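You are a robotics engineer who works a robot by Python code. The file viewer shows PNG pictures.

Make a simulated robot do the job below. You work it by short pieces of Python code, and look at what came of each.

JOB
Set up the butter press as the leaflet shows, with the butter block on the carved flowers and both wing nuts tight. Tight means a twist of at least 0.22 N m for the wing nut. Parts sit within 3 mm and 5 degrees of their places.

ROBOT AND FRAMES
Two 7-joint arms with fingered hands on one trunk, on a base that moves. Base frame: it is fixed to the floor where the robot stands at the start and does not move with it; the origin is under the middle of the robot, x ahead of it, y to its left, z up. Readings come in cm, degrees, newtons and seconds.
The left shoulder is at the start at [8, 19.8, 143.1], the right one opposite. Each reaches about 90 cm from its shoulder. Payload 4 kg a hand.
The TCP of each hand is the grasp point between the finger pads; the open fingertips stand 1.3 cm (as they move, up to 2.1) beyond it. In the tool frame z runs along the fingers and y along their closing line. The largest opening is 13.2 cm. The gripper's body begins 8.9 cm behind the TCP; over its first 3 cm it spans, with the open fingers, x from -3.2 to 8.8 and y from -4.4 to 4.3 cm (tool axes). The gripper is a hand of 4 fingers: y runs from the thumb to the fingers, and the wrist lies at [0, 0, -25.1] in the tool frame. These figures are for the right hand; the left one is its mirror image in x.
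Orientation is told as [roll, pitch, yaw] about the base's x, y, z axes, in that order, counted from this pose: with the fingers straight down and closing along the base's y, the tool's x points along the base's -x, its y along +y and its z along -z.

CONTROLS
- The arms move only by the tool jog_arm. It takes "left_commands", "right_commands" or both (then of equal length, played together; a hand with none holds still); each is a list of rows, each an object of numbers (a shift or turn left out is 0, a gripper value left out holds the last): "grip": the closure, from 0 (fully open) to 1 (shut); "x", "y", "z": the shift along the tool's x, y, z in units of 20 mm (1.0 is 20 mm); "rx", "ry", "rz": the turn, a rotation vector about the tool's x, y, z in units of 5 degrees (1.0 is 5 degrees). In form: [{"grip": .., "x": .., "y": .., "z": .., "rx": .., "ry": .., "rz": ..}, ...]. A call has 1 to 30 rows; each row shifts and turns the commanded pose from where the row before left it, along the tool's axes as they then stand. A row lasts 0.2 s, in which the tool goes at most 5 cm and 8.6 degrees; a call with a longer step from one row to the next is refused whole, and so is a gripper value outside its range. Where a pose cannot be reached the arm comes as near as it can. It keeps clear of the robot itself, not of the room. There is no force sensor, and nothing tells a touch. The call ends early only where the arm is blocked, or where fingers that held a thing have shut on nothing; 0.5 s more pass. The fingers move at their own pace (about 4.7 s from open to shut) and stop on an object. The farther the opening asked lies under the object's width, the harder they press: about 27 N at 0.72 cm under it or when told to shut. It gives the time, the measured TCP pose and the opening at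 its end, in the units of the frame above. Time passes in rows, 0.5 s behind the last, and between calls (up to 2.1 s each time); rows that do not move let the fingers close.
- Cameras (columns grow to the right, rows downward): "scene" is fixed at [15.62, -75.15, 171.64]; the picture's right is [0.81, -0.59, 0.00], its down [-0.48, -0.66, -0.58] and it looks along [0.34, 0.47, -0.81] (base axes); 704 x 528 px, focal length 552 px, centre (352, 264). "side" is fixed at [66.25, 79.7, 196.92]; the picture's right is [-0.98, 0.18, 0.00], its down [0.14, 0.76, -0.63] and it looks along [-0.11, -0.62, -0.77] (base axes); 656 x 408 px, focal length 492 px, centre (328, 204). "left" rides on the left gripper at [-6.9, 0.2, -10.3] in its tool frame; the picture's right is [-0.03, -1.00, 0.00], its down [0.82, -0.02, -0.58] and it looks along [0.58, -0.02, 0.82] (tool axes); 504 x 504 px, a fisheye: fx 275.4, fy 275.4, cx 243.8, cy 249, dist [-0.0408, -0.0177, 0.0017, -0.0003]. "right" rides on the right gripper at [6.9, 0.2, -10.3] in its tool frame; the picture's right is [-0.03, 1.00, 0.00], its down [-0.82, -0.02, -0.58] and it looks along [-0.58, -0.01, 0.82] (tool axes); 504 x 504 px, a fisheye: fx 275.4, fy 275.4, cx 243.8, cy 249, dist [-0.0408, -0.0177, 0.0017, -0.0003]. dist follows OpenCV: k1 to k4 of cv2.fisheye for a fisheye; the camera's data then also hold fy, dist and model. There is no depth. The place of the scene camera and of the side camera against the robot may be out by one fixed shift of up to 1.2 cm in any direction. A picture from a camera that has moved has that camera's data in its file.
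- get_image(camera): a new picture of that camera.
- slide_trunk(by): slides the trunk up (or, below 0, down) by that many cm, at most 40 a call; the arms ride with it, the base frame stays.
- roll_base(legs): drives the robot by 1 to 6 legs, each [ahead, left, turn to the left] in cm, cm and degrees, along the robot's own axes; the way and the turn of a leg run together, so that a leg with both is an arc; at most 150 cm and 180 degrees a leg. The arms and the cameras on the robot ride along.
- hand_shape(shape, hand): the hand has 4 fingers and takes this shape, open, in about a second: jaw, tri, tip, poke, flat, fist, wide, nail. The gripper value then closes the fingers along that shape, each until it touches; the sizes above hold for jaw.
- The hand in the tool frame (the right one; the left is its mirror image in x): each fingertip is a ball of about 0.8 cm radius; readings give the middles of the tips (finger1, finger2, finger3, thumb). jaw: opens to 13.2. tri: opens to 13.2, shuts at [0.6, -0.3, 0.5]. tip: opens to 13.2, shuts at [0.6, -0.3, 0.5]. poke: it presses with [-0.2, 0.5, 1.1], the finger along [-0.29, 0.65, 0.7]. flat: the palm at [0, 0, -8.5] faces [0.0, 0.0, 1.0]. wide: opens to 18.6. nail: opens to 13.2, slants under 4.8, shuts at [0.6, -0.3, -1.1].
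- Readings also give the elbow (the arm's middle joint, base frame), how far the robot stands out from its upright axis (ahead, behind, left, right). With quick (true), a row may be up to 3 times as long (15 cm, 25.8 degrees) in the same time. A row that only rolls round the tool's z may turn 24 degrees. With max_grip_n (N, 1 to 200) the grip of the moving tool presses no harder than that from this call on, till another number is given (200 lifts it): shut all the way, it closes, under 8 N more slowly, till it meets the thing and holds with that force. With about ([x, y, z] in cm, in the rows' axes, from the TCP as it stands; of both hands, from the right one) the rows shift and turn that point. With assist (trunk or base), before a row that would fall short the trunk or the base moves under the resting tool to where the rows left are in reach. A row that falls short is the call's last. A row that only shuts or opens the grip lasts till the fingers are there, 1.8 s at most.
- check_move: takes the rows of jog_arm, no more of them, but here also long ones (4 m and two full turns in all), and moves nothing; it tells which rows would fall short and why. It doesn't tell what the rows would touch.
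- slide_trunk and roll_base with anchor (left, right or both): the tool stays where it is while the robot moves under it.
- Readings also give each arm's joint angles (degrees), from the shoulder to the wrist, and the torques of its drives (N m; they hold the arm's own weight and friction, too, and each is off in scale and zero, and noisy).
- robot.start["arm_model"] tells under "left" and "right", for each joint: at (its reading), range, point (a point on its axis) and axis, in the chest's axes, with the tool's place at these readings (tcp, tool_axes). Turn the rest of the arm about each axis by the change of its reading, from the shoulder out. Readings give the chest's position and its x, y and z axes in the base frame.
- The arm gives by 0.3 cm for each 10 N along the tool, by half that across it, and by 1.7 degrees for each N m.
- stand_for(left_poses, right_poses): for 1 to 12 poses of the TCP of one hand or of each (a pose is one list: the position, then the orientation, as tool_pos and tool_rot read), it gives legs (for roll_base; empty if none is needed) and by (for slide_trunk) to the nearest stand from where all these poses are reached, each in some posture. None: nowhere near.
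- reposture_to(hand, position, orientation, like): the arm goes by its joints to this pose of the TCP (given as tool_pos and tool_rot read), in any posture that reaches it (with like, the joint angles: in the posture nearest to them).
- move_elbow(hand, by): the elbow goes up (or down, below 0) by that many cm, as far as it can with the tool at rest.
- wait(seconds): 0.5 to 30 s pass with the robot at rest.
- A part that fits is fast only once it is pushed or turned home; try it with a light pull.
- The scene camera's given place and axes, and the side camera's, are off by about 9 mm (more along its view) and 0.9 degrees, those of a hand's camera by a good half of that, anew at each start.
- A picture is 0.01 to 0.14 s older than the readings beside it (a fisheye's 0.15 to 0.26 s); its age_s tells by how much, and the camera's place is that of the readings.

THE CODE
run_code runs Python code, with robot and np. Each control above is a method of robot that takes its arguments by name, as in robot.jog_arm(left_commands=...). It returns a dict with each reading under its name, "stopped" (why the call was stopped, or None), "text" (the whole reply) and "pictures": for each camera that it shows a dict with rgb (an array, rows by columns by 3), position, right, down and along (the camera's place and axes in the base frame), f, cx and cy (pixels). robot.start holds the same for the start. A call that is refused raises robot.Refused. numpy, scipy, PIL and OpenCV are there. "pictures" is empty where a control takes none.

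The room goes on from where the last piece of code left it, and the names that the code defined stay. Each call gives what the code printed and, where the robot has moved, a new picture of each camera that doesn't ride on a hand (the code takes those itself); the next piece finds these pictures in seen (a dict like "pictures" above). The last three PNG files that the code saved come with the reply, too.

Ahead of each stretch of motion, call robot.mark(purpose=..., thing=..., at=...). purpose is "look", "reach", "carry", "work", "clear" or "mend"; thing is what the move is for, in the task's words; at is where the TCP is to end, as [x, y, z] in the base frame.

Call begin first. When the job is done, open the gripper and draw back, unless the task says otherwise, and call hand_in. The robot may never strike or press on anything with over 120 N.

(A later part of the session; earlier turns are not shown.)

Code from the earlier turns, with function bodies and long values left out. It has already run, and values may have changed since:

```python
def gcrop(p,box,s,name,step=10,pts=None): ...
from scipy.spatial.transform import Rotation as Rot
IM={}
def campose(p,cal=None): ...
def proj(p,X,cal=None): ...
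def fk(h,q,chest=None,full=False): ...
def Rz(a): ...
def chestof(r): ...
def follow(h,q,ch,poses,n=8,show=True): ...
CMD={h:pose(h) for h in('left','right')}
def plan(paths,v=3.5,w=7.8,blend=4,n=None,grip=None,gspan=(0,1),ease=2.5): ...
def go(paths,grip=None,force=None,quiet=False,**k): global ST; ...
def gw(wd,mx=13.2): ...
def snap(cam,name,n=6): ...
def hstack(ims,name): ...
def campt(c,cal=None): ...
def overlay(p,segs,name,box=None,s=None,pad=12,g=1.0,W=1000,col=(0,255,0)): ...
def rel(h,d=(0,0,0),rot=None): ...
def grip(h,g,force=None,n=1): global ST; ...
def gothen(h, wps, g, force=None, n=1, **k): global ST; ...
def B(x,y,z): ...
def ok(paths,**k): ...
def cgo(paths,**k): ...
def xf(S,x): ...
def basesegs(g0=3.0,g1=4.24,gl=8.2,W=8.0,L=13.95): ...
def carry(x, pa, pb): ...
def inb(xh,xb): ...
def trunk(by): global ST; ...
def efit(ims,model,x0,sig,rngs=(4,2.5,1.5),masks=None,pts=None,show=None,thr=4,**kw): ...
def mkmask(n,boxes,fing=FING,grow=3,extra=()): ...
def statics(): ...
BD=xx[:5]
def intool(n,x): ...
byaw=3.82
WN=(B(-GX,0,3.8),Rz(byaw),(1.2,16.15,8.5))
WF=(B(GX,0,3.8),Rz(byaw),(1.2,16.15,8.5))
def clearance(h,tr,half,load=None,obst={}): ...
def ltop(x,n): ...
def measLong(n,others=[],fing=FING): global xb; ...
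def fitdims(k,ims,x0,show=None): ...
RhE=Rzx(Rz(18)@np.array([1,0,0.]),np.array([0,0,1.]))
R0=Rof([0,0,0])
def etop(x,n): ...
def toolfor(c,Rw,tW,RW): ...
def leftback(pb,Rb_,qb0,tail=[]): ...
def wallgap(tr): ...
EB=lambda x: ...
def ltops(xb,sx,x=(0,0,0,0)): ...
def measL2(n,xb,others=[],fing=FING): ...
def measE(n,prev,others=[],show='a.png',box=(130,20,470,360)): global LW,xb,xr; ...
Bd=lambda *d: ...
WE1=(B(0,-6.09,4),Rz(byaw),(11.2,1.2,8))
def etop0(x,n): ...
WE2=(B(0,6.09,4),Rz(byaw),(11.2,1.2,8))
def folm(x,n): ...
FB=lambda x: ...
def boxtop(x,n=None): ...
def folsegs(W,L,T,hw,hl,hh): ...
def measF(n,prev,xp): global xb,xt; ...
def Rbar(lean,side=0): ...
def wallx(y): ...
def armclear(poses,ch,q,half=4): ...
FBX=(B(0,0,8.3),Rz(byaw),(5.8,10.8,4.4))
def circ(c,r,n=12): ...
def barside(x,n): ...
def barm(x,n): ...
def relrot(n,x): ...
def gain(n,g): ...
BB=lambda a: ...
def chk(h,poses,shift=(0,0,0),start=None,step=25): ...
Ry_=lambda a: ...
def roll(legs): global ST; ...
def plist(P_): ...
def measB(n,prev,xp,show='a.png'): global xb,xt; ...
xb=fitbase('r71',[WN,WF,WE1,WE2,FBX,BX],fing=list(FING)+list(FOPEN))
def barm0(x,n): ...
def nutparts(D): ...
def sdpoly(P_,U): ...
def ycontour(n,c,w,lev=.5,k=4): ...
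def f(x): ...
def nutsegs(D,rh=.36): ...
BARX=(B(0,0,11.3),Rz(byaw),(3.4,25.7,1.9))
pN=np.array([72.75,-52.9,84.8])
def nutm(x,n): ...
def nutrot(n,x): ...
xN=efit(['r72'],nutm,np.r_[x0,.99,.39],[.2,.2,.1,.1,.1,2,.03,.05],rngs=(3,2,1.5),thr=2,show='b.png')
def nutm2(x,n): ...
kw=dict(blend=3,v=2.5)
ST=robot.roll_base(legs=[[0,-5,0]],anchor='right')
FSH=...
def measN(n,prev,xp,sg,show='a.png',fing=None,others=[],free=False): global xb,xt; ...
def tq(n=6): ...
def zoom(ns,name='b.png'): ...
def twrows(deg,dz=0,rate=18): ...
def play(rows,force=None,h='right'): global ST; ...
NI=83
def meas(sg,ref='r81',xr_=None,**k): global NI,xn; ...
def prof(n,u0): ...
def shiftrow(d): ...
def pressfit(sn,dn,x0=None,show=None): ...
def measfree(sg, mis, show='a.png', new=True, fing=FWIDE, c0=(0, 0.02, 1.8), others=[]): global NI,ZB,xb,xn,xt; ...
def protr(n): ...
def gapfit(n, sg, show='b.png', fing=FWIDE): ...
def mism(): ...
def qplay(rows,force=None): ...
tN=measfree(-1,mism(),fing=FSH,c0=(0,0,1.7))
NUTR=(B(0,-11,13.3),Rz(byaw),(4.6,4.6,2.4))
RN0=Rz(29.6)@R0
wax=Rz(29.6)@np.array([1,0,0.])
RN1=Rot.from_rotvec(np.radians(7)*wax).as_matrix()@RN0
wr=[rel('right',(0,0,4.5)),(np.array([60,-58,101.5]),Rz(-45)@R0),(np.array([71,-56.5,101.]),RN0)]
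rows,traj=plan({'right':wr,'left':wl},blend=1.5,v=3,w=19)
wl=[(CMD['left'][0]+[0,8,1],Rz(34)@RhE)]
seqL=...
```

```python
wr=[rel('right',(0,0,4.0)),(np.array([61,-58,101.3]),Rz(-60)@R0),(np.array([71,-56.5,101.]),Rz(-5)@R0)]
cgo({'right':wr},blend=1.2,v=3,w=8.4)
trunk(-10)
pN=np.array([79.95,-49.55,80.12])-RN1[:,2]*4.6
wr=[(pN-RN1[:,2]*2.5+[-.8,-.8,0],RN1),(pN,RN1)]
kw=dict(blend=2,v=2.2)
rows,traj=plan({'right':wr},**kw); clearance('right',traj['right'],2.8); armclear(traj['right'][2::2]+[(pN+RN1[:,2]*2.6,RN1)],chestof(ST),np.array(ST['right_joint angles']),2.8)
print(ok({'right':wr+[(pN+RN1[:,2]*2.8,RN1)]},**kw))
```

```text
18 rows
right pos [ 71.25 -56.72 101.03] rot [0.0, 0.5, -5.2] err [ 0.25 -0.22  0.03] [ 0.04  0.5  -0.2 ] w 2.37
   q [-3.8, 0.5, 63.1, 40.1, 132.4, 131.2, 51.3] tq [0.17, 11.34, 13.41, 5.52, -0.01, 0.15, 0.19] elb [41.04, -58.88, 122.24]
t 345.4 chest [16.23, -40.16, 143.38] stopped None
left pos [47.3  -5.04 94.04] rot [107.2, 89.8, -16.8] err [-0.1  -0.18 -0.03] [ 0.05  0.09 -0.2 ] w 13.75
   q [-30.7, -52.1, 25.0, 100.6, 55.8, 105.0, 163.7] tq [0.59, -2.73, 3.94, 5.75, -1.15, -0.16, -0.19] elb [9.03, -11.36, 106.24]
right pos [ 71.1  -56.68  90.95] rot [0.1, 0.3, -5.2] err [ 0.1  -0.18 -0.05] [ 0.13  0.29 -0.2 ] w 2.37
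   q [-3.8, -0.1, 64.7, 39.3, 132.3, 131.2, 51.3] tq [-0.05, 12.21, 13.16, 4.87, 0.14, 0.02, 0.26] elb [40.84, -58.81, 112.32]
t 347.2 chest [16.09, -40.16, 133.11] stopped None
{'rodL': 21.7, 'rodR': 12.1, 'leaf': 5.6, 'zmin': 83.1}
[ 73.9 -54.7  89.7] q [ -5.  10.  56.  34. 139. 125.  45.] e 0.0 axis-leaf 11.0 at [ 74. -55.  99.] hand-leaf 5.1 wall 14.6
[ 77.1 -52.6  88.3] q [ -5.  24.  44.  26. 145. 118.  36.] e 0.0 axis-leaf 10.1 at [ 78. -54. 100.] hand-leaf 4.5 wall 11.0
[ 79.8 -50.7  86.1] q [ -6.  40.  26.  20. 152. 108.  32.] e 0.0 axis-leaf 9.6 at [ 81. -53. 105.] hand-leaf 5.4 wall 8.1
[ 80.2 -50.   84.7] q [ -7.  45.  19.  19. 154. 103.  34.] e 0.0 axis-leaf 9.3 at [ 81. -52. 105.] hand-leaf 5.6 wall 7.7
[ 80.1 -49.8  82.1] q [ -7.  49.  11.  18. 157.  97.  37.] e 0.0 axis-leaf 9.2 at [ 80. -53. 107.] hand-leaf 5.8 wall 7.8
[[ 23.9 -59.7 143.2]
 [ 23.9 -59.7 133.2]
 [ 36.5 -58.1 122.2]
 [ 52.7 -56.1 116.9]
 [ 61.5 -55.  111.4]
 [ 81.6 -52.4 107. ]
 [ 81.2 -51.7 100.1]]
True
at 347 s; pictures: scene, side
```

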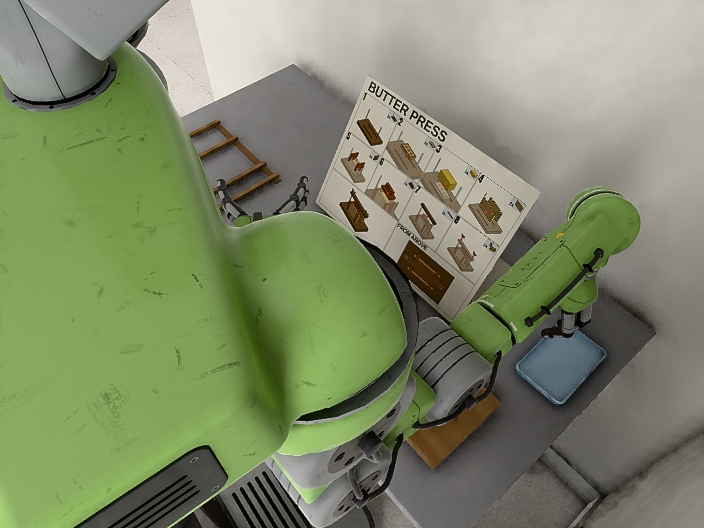

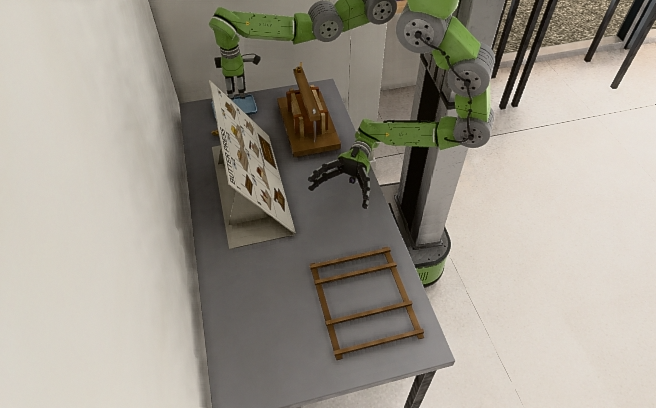

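```python
cgo({'right':wr},**kw)
NI+=1; p=snap('right',f'r{NI}',8)
xN=efit([f'r{NI}'],nutm,np.r_[79.98,-49.55,80.15,0,0,29.6],[.3,.3,.1,.1,.1,2],rngs=(7,5,3,2,1.5),thr=2,show='a.png',box=(180,130,320,310)); tN=intool(f'r{NI}',xN)[0]; print(tN,nutrot(f'r{NI}',xN))
```

```text
9 rows
right pos [ 80.43 -50.3   84.69] rot [7.1, 0.3, 29.5] err [ 0.2  -0.26  0.  ] [-0.06  0.31 -0.1 ] w 2.37
   q [-6.9, 43.7, 20.8, 18.5, 153.9, 103.8, 34.3] tq [-0.46, 18.17, 12.52, 5.18, 0.06, 0.19, 0.15] elb [52.09, -56.83, 117.11]
t 349.6 chest [16.31, -40.0, 133.13] stopped None
fit [79.888, -49.739, 80.273, -0.009, -0.007, 30.199] n {'r95': 67} medres 0.11 sd [0.02 0.02 0.05 0.08 0.08 0.25]
box (180, 130, 320, 310) s 6
[0.15 0.22 4.38] [ 7.   -0.27 -0.74]
at 350 s; pictures: scene, side, a.png
```

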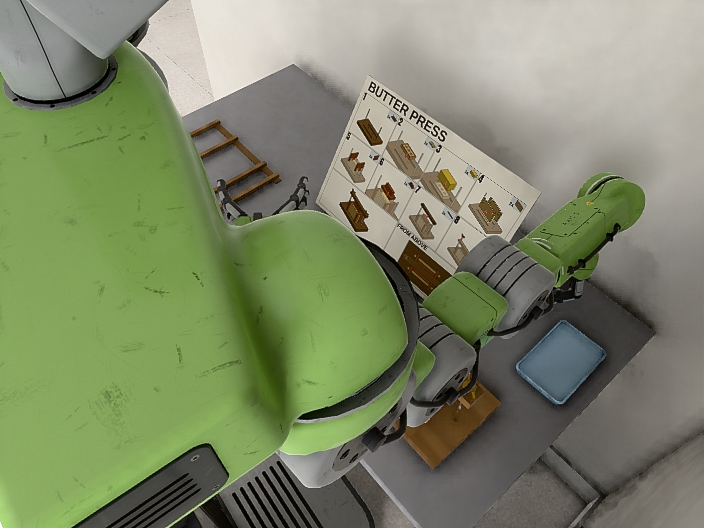

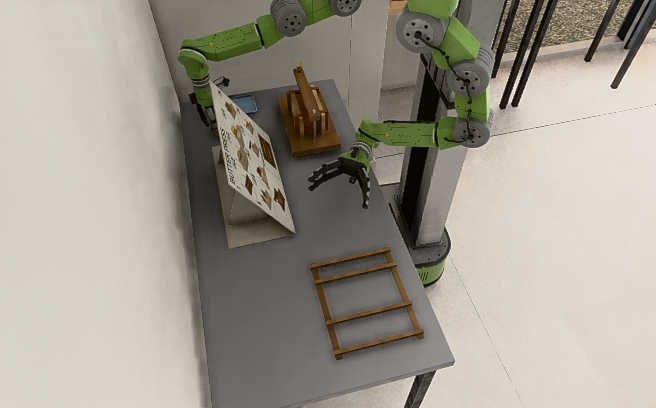

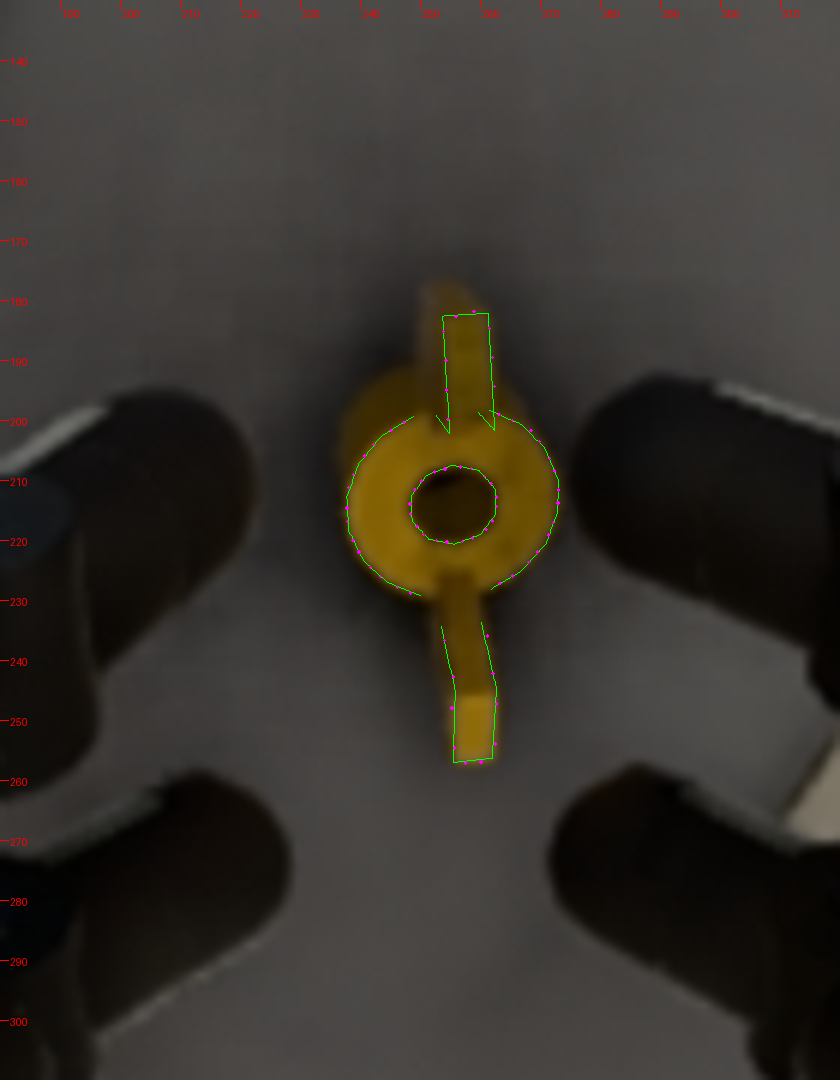

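```python
d=CMD['right'][1]@np.array([.06,.37,2.42])
cgo({'right':[rel('right',CMD['right'][1]@np.array([.06,.37,1.1]),Rz(.7)),rel('right',d,Rz(.7))]},v=.8,blend=.3)
NI+=1; p=snap('right',f'r{NI}',8)
xN2=efit([f'r{NI}'],nutm,xN,[.3,.3,.15,.1,.1,2],rngs=(6,4,2,1.5),thr=2,show='b.png',box=(180,150,320,320)); tN=intool(f'r{NI}',xN2)[0]; print(tN,nutrot(f'r{NI}',xN2))
if abs(tN[0]-.08)<.13 and abs(tN[1]+.15)<.25 and abs(tN[2]-1.93)<.2:
    grip('right',1.0,16)
    NI+=1; p=snap('right',f'r{NI}',8)
    xN3=efit([f'r{NI}'],nutm2,xN2,[.2,.2,.15,4,4,3],rngs=(4,3,2,1.5),thr=2,show='a.png',box=(180,150,320,320)); print(intool(f'r{NI}',xN3)[0],nutrot(f'r{NI}',xN3))
```

```text
6 rows
right pos [ 80.07 -49.71  82.32] rot [7.1, 0.5, 30.1] err [ 0.22 -0.22 -0.01] [-0.17  0.48 -0.2 ] w 2.37
   q [-7.5, 47.3, 13.6, 18.1, 156.4, 98.5, 36.4] tq [0.39, 18.14, 12.29, 4.83, 0.26, 0.12, 0.17] elb [52.7, -56.2, 116.97]
t 351.3 chest [16.28, -40.0, 133.13] stopped None
fit [79.83, -49.702, 80.289, -0.024, -0.006, 30.335] n {'r96': 71} medres 0.11 sd [0.02 0.02 0.04 0.08 0.08 0.21]
box (180, 150, 320, 320) s 6
[ 0.22 -0.18  2.01] [ 7.05 -0.34 -0.32]
at 351 s; pictures: scene, side, b.png
```

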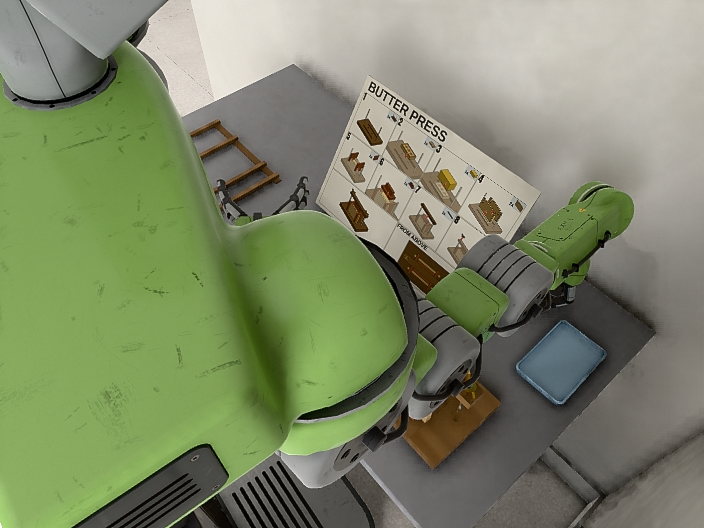

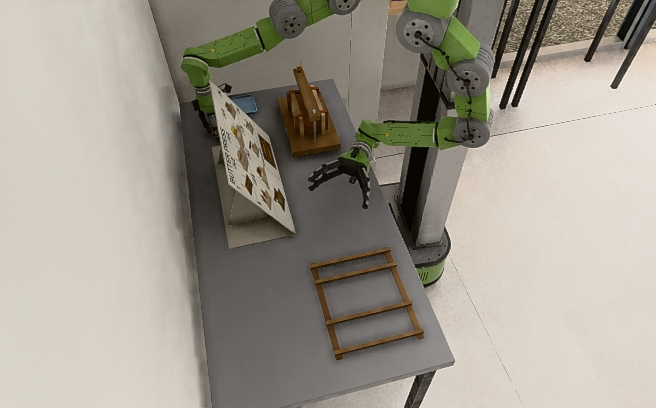

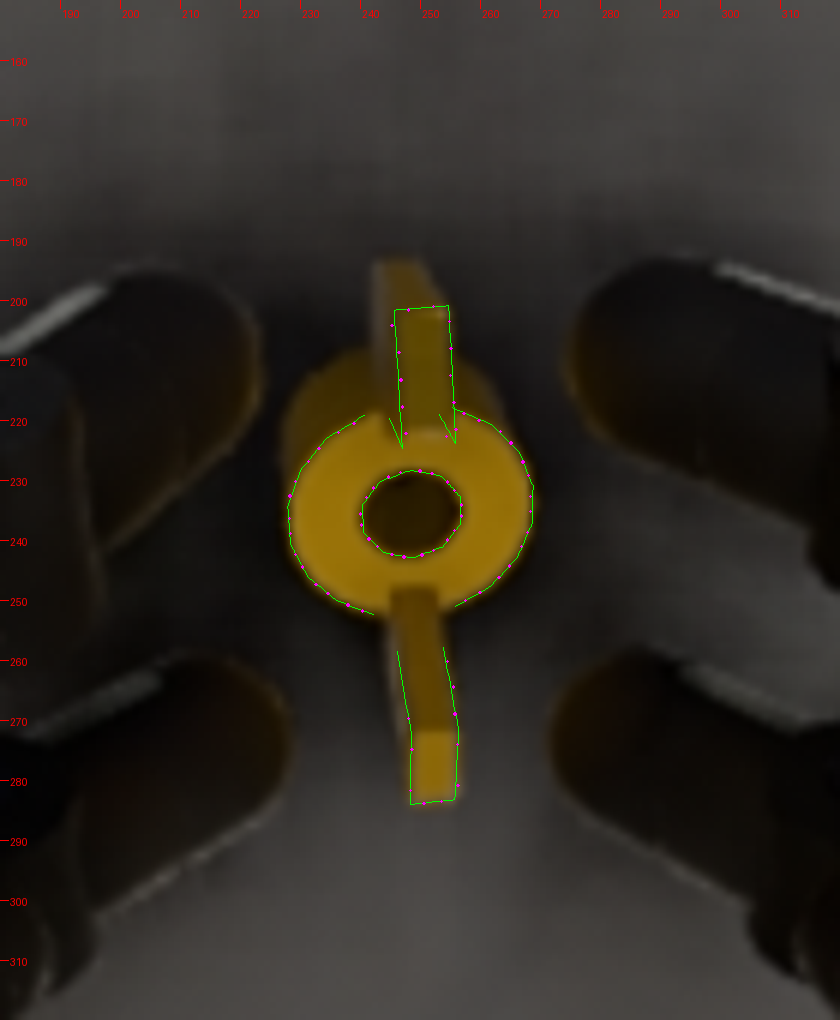

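```python
gothen('right',[rel('right',CMD['right'][1]@[.13,0,.04])],1.0,force=16,v=.2)
NI+=1; p=snap('right',f'r{NI}',8); ia=gcrop(gain(f'r{NI}',2),(205,180,295,305),6,'/tmp/x.jpg')
robot.mark(purpose='carry',thing='wing nut',at=[48.5,-37,97.6])
cgo({'right':[rel('right',-RN1[:,2]*3),(np.array([78,-53.5,88.]),RN1),(np.array([69,-56,91.5]),Rz(75)@R0)]},blend=1.5,v=2.2,w=8.4)
trunk(10)
NI+=1; n=f'r{NI}'; p=snap('right',n,8)
def fromtool(n,c,Rn=np.eye(3)):
    tc,Rc=campt('right'); t,R=campose(IM[n]); D=R@Rc.T
    return np.r_[t+D@(np.array(c)-tc),Rot.from_matrix(D@Rn@R0).as_euler('xyz',degrees=True)]
xN3=efit([n],nutm,fromtool(n,(0,0,1.95)),[.2,.2,.1,5,5,3],rngs=(4,3,2,1.5),thr=2,show='a.png',box=(180,150,320,320)); print(intool(n,xN3)[0],nutrot(n,xN3),ST['right_fingertips'])
hstack([ia,gcrop(gain(n,2),(205,180,295,305),6,'/tmp/x.jpg'),gcrop(gain('r77',2),(205,180,295,305),6,'/tmp/x.jpg')],'b.png')
```

```text
right pos [ 79.99 -49.67  82.16] rot [7.1, 0.4, 29.8] err [ 0.26 -0.12 -0.13] [-0.11  0.4  -0.5 ] w 0.15
   q [-7.4, 45.9, 15.1, 18.5, 156.0, 99.2, 36.0] tq [0.44, 18.79, 12.54, 4.99, 0.21, 0.1, 0.25] elb [52.57, -56.23, 116.49]
t 353.5 chest [16.29, -40.01, 133.12] stopped None
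   tips [[1.79, 0.64, 0.46], [-1.84, 0.82, 0.53], [-1.75, -0.65, 0.51], [1.76, -0.69, 0.34]]
12 rows
right pos [ 69.26 -56.19  91.55] rot [0.1, -0.3, 74.8] err [ 0.26 -0.19  0.05] [ 0.32  0.02 -0.2 ] w 0.21
   q [-4.5, -8.8, 79.0, 30.8, 135.7, 126.2, -24.7] tq [0.86, 11.18, 14.15, 6.05, 0.12, 0.03, 0.14] elb [38.55, -58.86, 114.37]
t 356.3 chest [16.27, -40.26, 133.28] stopped None
left pos [ 47.49  -5.01 104.05] rot [107.8, 89.8, -15.9] err [ 0.09 -0.15 -0.02] [0.05 0.09 0.1 ] w 13.75
   q [-30.5, -52.3, 25.6, 100.2, 55.9, 104.8, 163.8] tq [0.63, -3.17, 5.03, 6.6, -1.09, -0.23, -0.17] elb [9.1, -11.53, 116.05]
right pos [ 69.29 -56.22 101.49] rot [0.2, -0.3, 74.8] err [ 0.29 -0.22 -0.01] [ 0.34  0.11 -0.2 ] w 0.21
   q [-4.5, -8.7, 80.9, 28.3, 136.2, 125.3, -24.1] tq [-0.01, 10.62, 14.03, 5.36, -0.08, 0.17, 0.15] elb [38.48, -58.67, 124.73]
t 357.9 chest [16.17, -40.24, 142.99] stopped None
fit [69.265, -56.111, 99.49, -1.678, -1.541, 76.34] n {'r98': 64} medres 0.24 sd [0.02 0.05 0.06 0.44 0.57 0.24]
box (180, 150, 320, 320) s 6
[-0.02 -0.02  1.98] [ 1.84 -1.38 -1.63] [[1.81, 0.69, 0.46], [-1.84, 0.82, 0.53], [-1.75, -0.65, 0.51], [1.76, -0.69, 0.34]]
at 358 s; pictures: scene, side, a.png, b.png
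```

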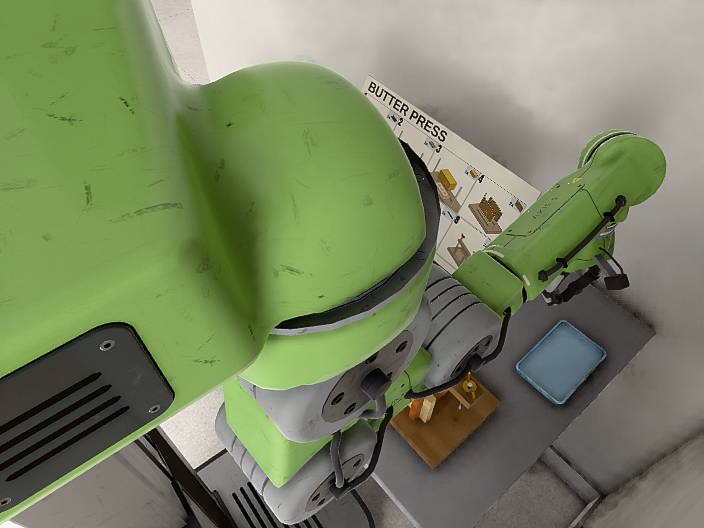

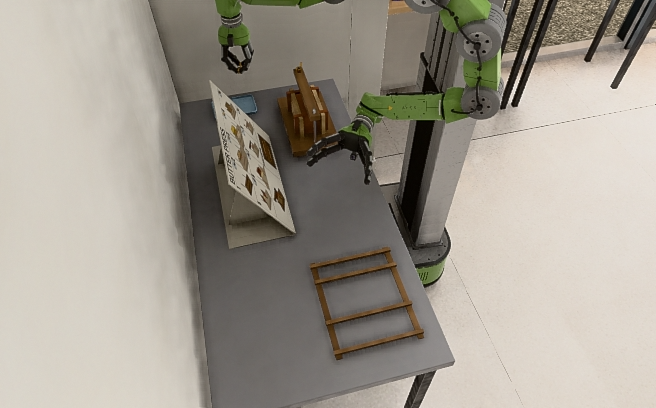

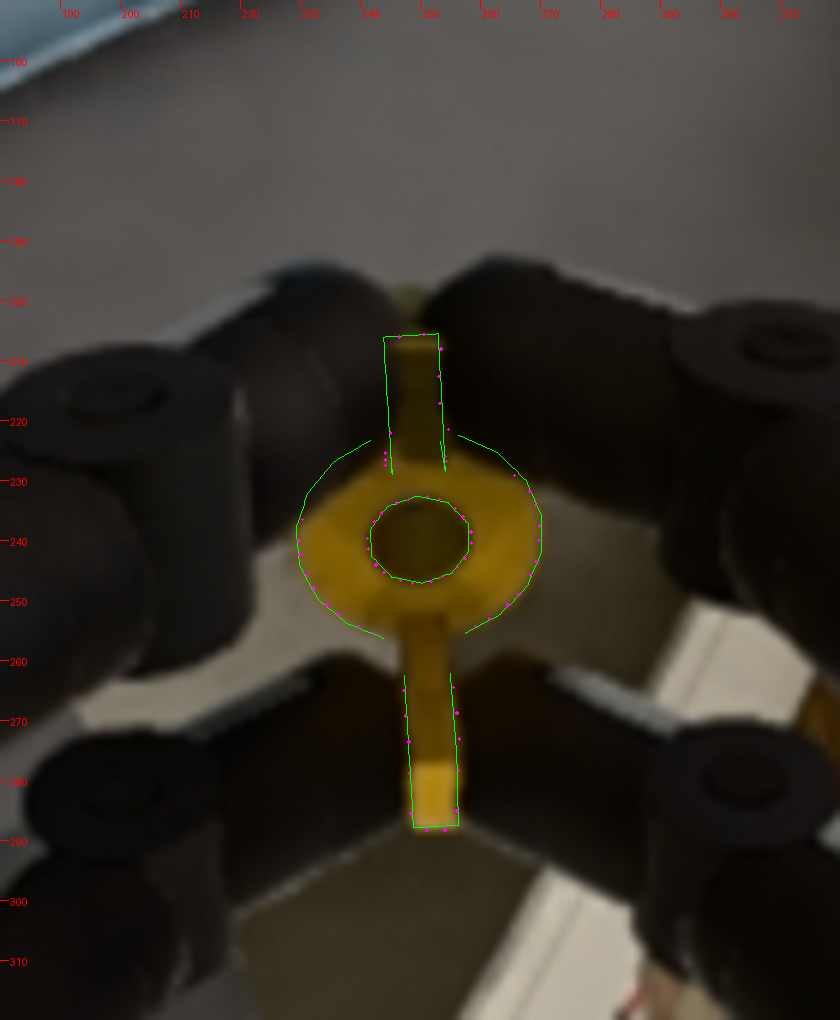

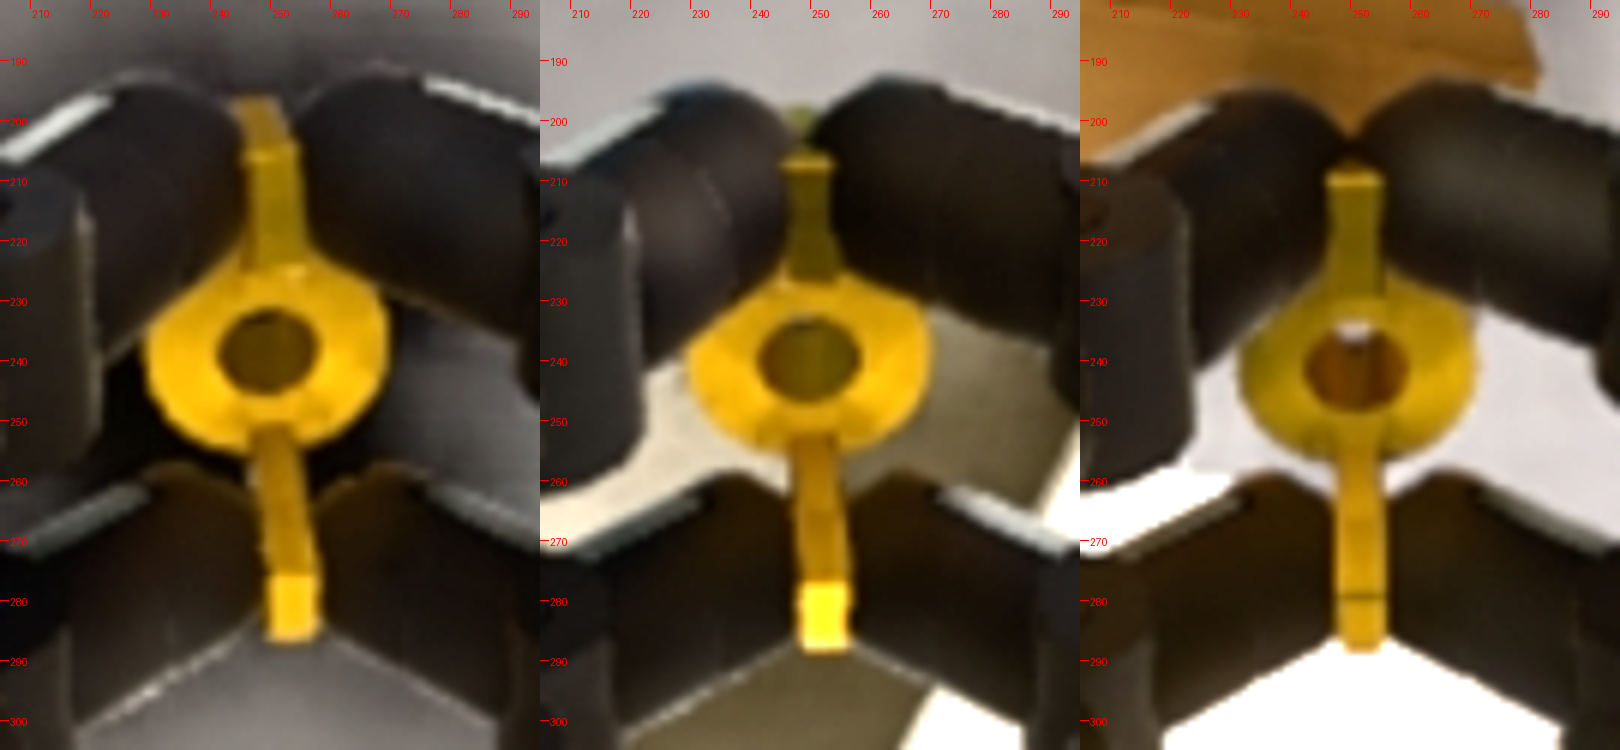

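```python
RL=Rz(246)@R0; pL=B(0,11,13.75+.55+1.97)+[-.12,.12,0]
wr=[(np.array([58,-49,101.5]),Rz(160)@R0),(pL+[.8,-.8,1.6],Rz(238)@R0),(pL,RL)]
kw=dict(blend=2,v=2.5,w=8.4)
rows,traj=plan({'right':wr},**kw); clearance('right',traj['right'],2,np.array([(0,0,2.)]),{'bar':BARX,'nut':NUTR}); follow('right',np.array(ST['right_joint angles']),chestof(ST),wr)
cgo({'right':wr},**kw); print([(k,ST[k]) for k in ST if 'allow' in k])
NI+=1; xN4=measN(f'r{NI}',f'r{NI-1}',xN3,1,others=[NUTR])
```

```text
{'rodL': 0.2, 'rodR': 10.6, 'leaf': 9.2, 'zmin': 97.0, 'bar': 2.0, 'nut': 7.7}
right [ 58.  -49.  101.5] [  0.   0. 160.] q [-18. -40.  95.  47. 134. 129. -98.] err 0.0 0.0 elbow [ 29. -58. 124.]
right [ 49.13 -37.64 100.62] [   0.    0. -122.] q [ -41.  -46.   95.   53.  135.  127. -152.] err 0.0 0.0 elbow [ 26. -58. 123.]
right [ 48.33 -36.84  99.02] [   0.    0. -114.] q [ -43.  -46.   93.   52.  137.  124. -156.] err 0.0 0.0 elbow [ 26. -58. 123.]
23 rows
right pos [ 48.64 -36.8   99.1 ] rot [-0.2, -0.2, -114.1] err [0.31 0.04 0.08] [-0.1   0.26 -0.1 ] w 0.18
   q [-43.2, -43.4, 89.2, 56.5, 134.2, 128.3, -158.5] tq [0.52, 4.61, 12.93, 5.73, -0.04, 0.15, 0.13] elb [26.38, -58.03, 121.41]
t 363.0 chest [16.21, -40.03, 142.64] stopped None
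[("right joints allow a turn about the tool's z of", [350.0, -10.0])]
fit [48.435, -36.907, 97.188, -3.173, -1.195, -113.354] n {'r99': 55} medres 0.18 sd [0.01 0.02 0.02 0.47 0.43 0.29]
fit [49.034, -48.035, 82.799, 0.006, 0.007, 4.048] n {'r99': 61} medres 0.09 sd [0.02 0.01 0.04 0.1  0.1  0.1 ]
fit [49.115, -48.036, 82.813, 0.001, 0.017, 4.231] n {'r99': 9} medres 0.13 sd [0.03 0.06 0.05 0.08 0.08 0.17]
nut in tool [-0.02 -0.05  1.98] [ 2.97 -1.11 -0.67] | vs rod (base fit) [ 0.19  0.14 14.39] (rim fit) [ 0.14  0.15 14.37] axis [ 3.38 -0.16]
box (60, 40, 440, 340) s 3
at 363 s; pictures: scene, side, a.png
```

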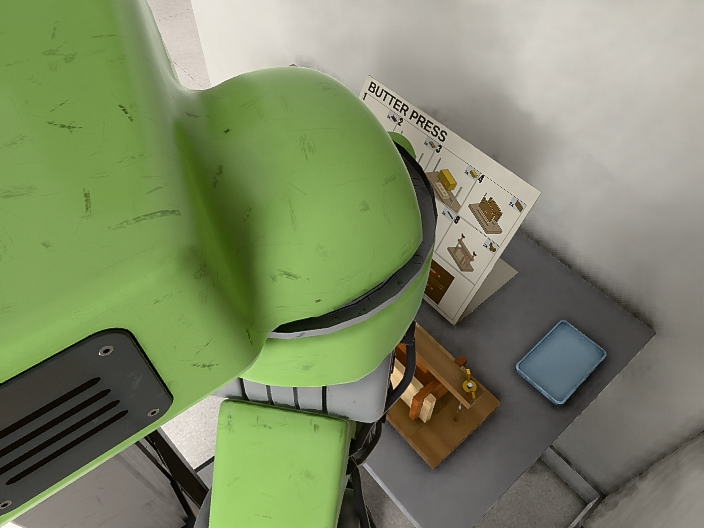

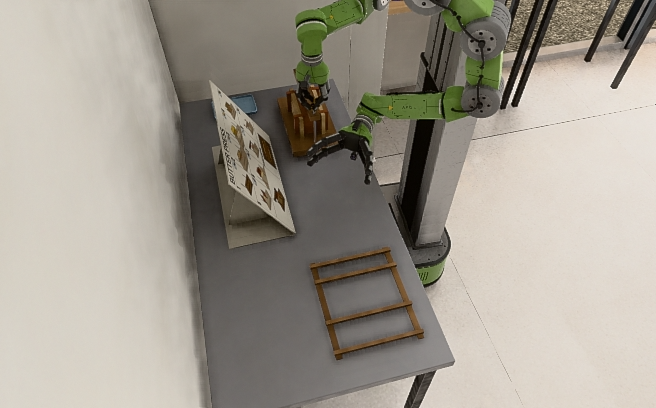

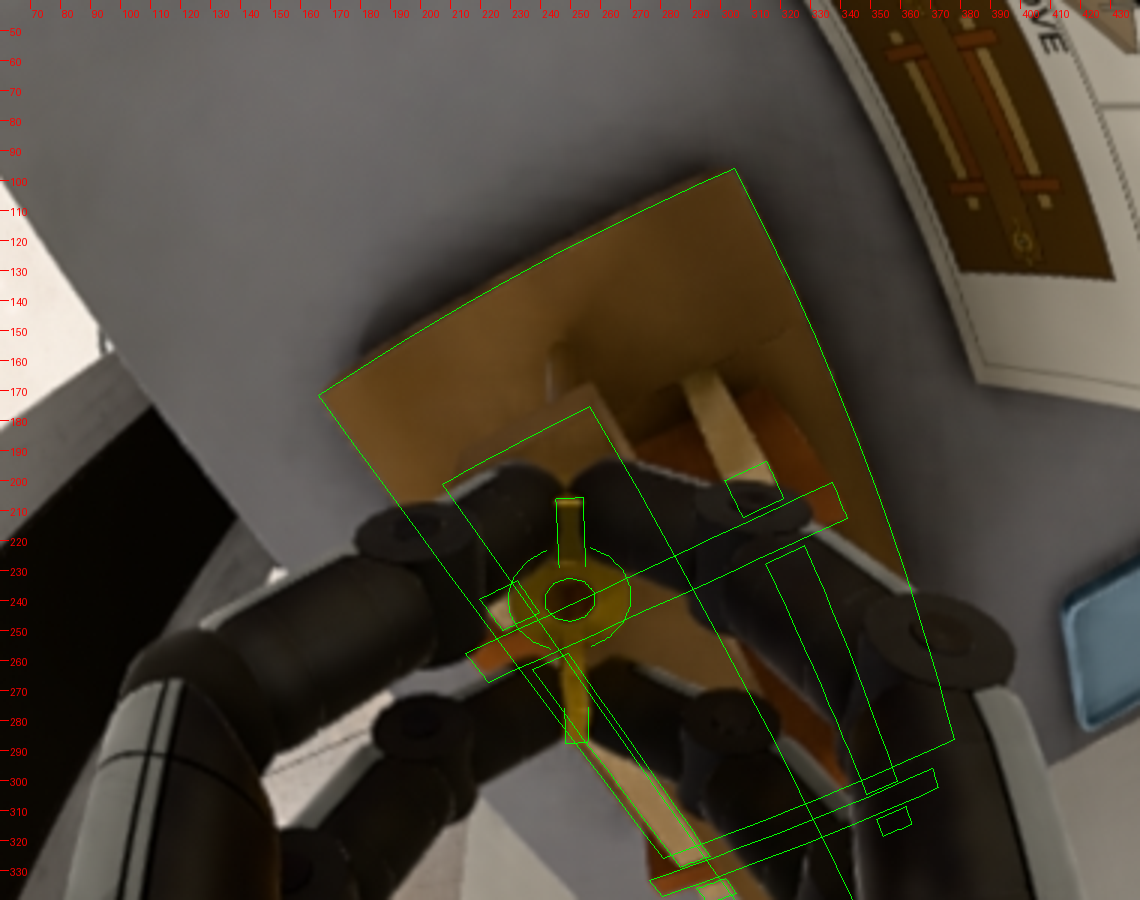

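```python
go({'right':[rel('right',Bd(-.19,-.14,-.45))]},v=.25)
NI+=1; xN5=measN(f'r{NI}',f'r{NI-2}',xN3,1,others=[NUTR]); nref=f'r{NI}'
gcrop(gain(f'r{NI}',2),(205,140,295,305),6,'b.png',pts=proj(IM[f'r{NI}'],xf(np.array([(0,11,0),(0,11,5),(0,11,13.75)]),xb)));
```

```text
5 rows
right pos [ 48.43 -37.15  98.8 ] rot [-0.2, 0.0, -114.2] err [ 0.28 -0.15  0.23] [ 0.08  0.18 -0.2 ] w 0.18
   q [-43.1, -43.2, 87.0, 58.5, 134.2, 128.4, -158.7] tq [0.07, 3.66, 12.11, 4.59, 0.14, 0.31, 0.18] elb [26.41, -58.16, 121.0]
t 364.5 chest [16.2, -40.02, 142.64] stopped None
fit [48.432, -37.106, 96.854, -2.879, -1.127, -113.281] n {'r100': 56} medres 0.19 sd [0.01 0.02 0.02 0.47 0.43 0.29]
fit [49.19, -47.74, 82.815, 0.006, 0.003, 3.803] n {'r100': 72} medres 0.09 sd [0.02 0.01 0.04 0.1  0.1  0.09]
fit [49.276, -47.953, 82.872, 0.023, 0.003, 4.017] n {'r100': 13} medres 0.21 sd [0.03 0.04 0.05 0.08 0.08 0.17]
nut in tool [-0.02 -0.04  1.98] [ 2.69 -1.17 -0.78] | vs rod (base fit) [-0.05 -0.34 14.04] (rim fit) [-0.08 -0.11 13.98] axis [ 3.09 -0.1 ]
box (60, 40, 440, 340) s 3
at 364 s; pictures: scene, side, a.png, b.png
```

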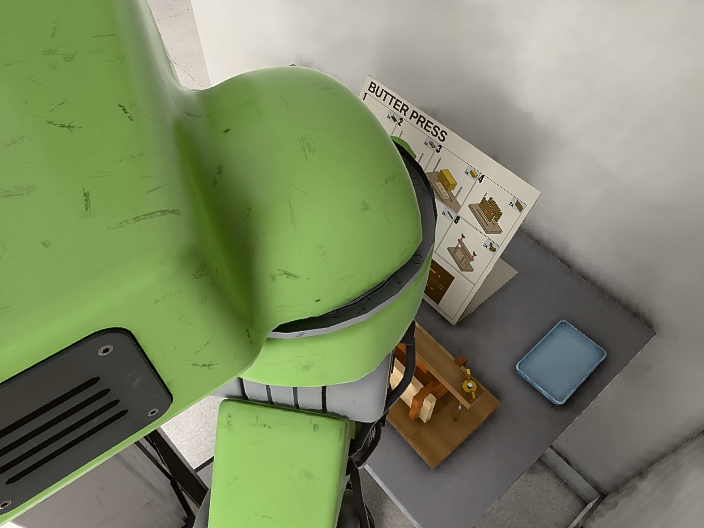

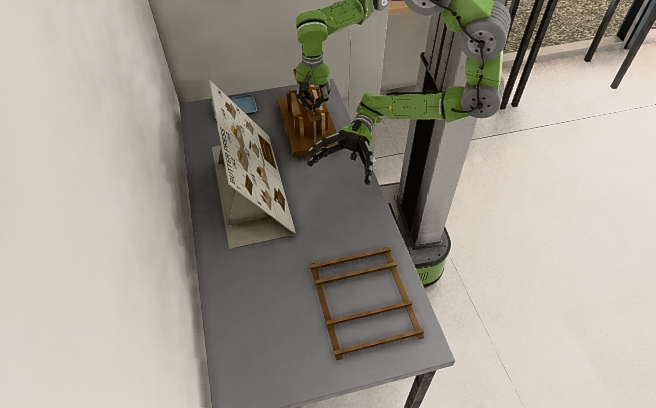

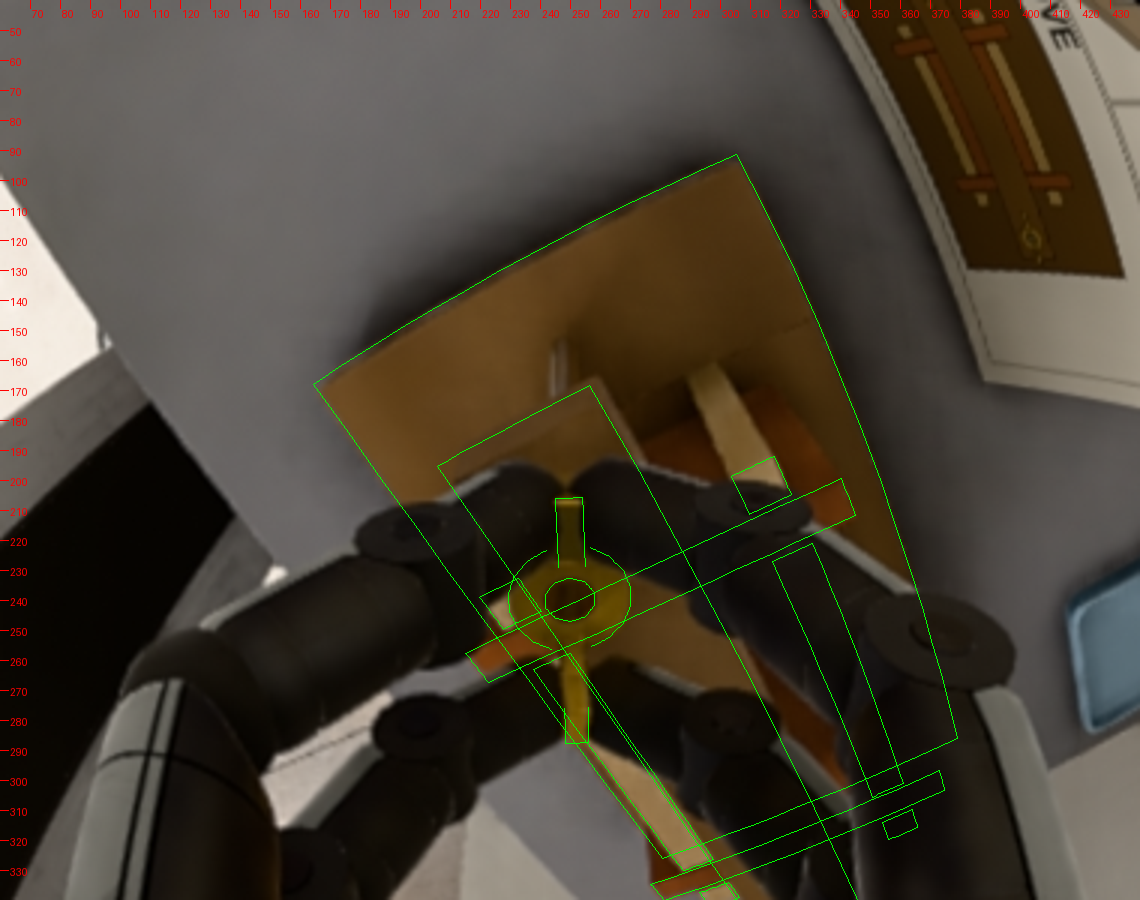

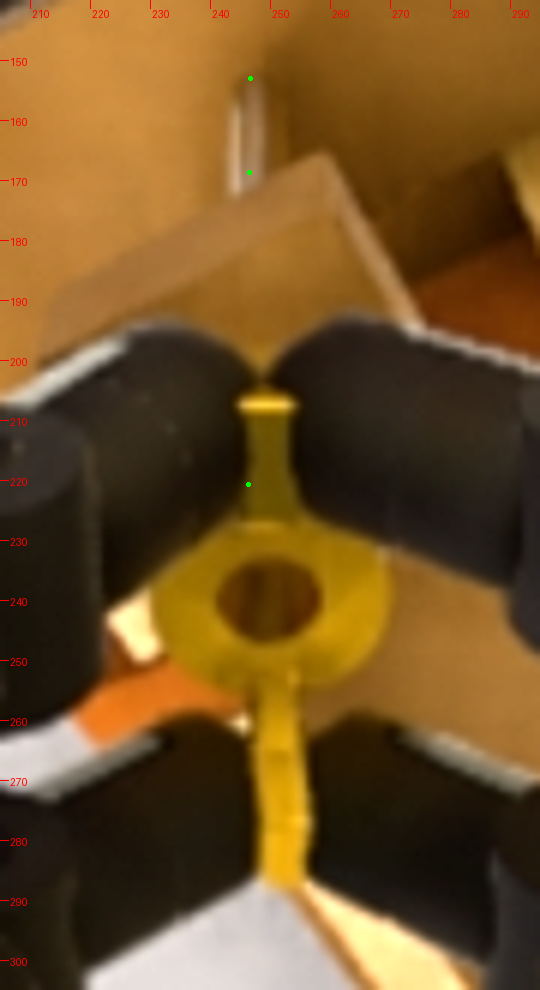

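```python
Rb_=np.array(basesegs(*BD))[8:]; bw=np.abs(Rb_[...,0]).max(); bl=np.abs(Rb_[...,1]).max()
def fitend(n,x0,fing=FSH,show='a.png'):
    m=lambda x,n_:xf(np.vstack([Rb_,[((-bw+1,bl,-x[6]),(bw-.5,bl,-x[6]))]]),x)
    return efit([n],m,np.r_[x0[:6],2.3],[.2,.2,.15,.12,.12,.5,.3],masks={n:mkmask(n,statics()+[WN,WF,WE1,WE2,FBX,BARX,NUTR],fing=fing)},rngs=(1.6,1.5,1.5),thr=2,show=show,box=(150,80,390,300))
for n,x in((f'r{NI-1}',xN4),(f'r{NI}',xN5)):
    xb=fitend(n,np.array([49.12,-48.02,82.8,0,0,3.95])); print(inb(x,xb)[0]-[0,11,0])
overlay(IM[n],xf(np.vstack([barm(np.array([0,0,z_,0,0,0]),0)[:4] for z_ in(12.27,10.5)]),xb),'b.png',box=(195,150,295,215),s=9);
```

```text
fit [49.036, -48.035, 82.801, -0.003, 0.006, 4.068, 2.216] n {'r99': 93} medres 0.09 sd [0.02 0.01 0.04 0.1  0.1  0.08 0.11]
box (150, 80, 390, 300) s 4
[ 0.19  0.14 14.39]
fit [49.197, -47.993, 82.84, -0.004, -0.002, 3.745, 2.202] n {'r100': 90} medres 0.1 sd [0.02 0.01 0.04 0.1  0.1  0.09 0.12]
box (150, 80, 390, 300) s 4
[-0.05 -0.09 14.01]
box (195, 150, 295, 215) s 9
at 364 s; pictures: a.png, b.png
```

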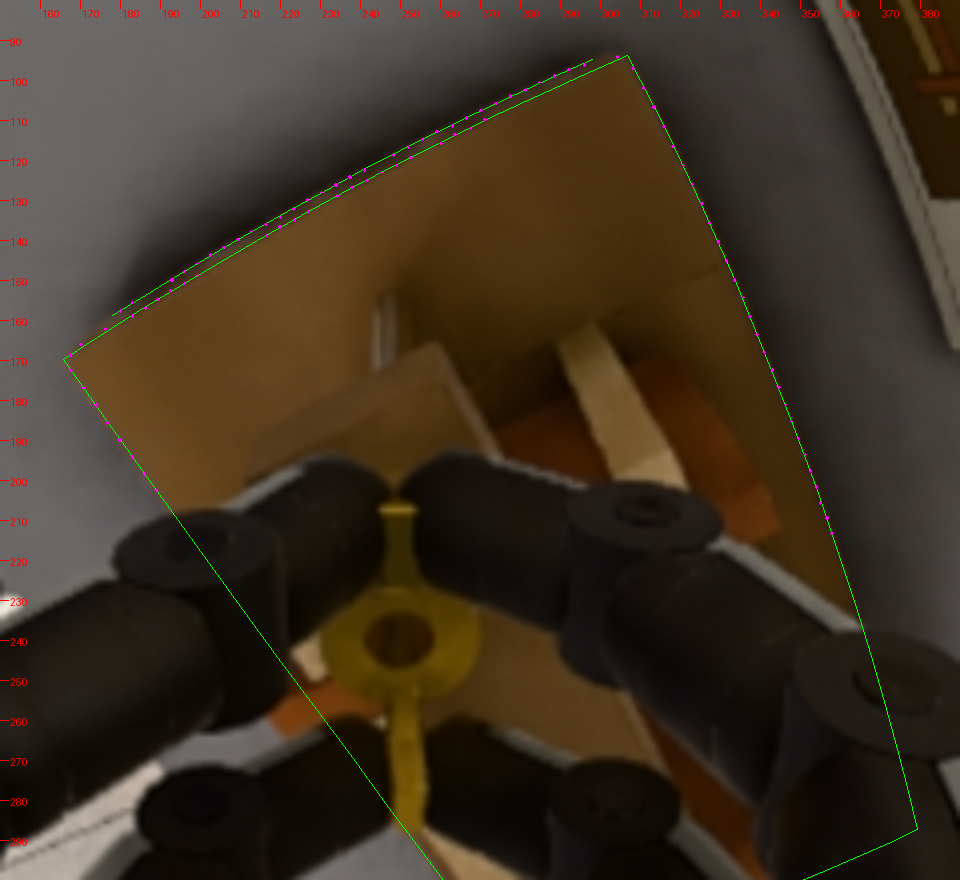

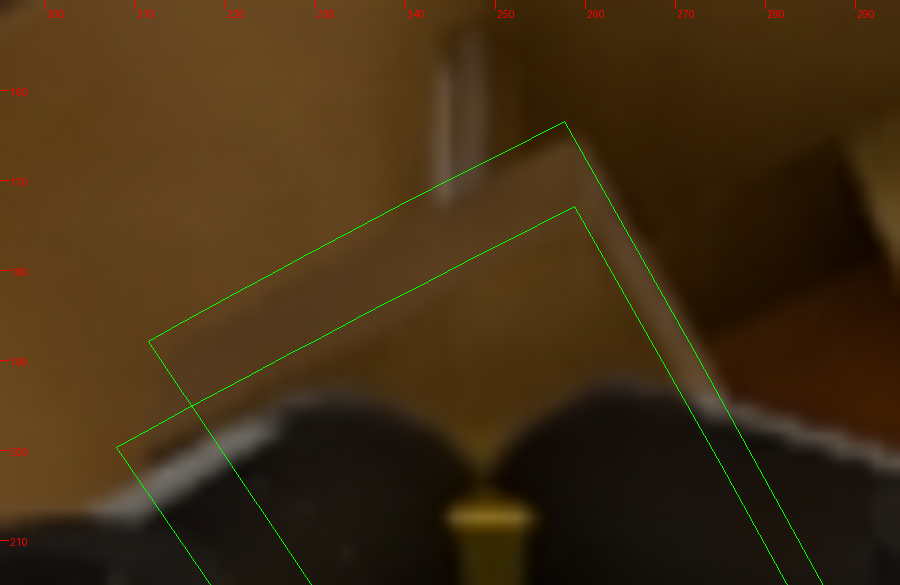

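```python
robot.mark(purpose='work',thing='wing nut',at=[48.5,-37,96.9])
go({'right':[rel('right',Bd(.04,.07,-.12)),rel('right',Bd(.04,.07,-.65))]},v=.2,blend=.05)
if ST['right_joint torques'][2]>10.3:
    go({'right':[rel('right',Bd(0,0,-.63))]},v=.2)
NI+=1; n=f'r{NI}'; snap('right',n,8)
xn=efit([n],nutm2,carry(xN5,nref,n),[.1,.1,.03,1.5,1.5,3],rngs=(3,2,1.5),thr=2); xb=fitend(n,np.r_[xn[:2]-(Rz(3.85)@[0,11,0])[:2],82.8,0,0,3.85]); print(intool(n,xn)[0],nutrot(n,xn),inb(xn,xb)[0]-[0,11,0]); print(protr(n))
zoom([83,NI])
```

```text
6 rows
right pos [ 48.38 -36.96  98.21] rot [-0.1, 0.0, -114.2] err [ 0.19 -0.04  0.29] [ 0.04  0.09 -0.2 ] w 0.18
   q [-43.2, -42.6, 85.8, 58.5, 134.7, 127.4, -157.9] tq [0.12, 3.78, 11.63, 5.47, 0.06, 0.34, 0.22] elb [26.09, -57.94, 120.5]
t 366.1 chest [16.22, -40.01, 142.64] stopped None
6 rows
right pos [ 48.44 -37.    97.58] rot [-0.1, 0.0, -114.2] err [ 0.25 -0.08  0.29] [ 0.04  0.09 -0.2 ] w 0.23
   q [-43.3, -42.1, 84.8, 58.5, 135.3, 126.5, -157.2] tq [0.03, 2.86, 9.53, 3.81, 0.32, 0.06, 0.26] elb [26.1, -57.92, 120.35]
t 367.4 chest [16.19, -40.03, 142.65] stopped None
fit [48.476, -37.005, 95.669, -0.305, -1.281, -113.166] n {'r101': 48} medres 0.24 sd [0.01 0.02 0.02 0.47 0.43 0.27]
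fit [49.138, -48.033, 82.762, -0.008, -0.003, 3.686, 2.301] n {'r101': 99} medres 0.11 sd [0.02 0.01 0.04 0.1  0.1  0.08 0.1 ]
box (150, 80, 390, 300) s 4
[-0.02  0.03  1.98] [ 0.11 -1.16 -1.08] [ 0.05  0.05 12.91]
fit [-0.064, 0.0, 0.001] n {'r101': 16} medres 0.09 sd [0.02 0.   0.  ]
-0.06353294726843806
at 367 s; pictures: scene, side, a.png, b.png
```

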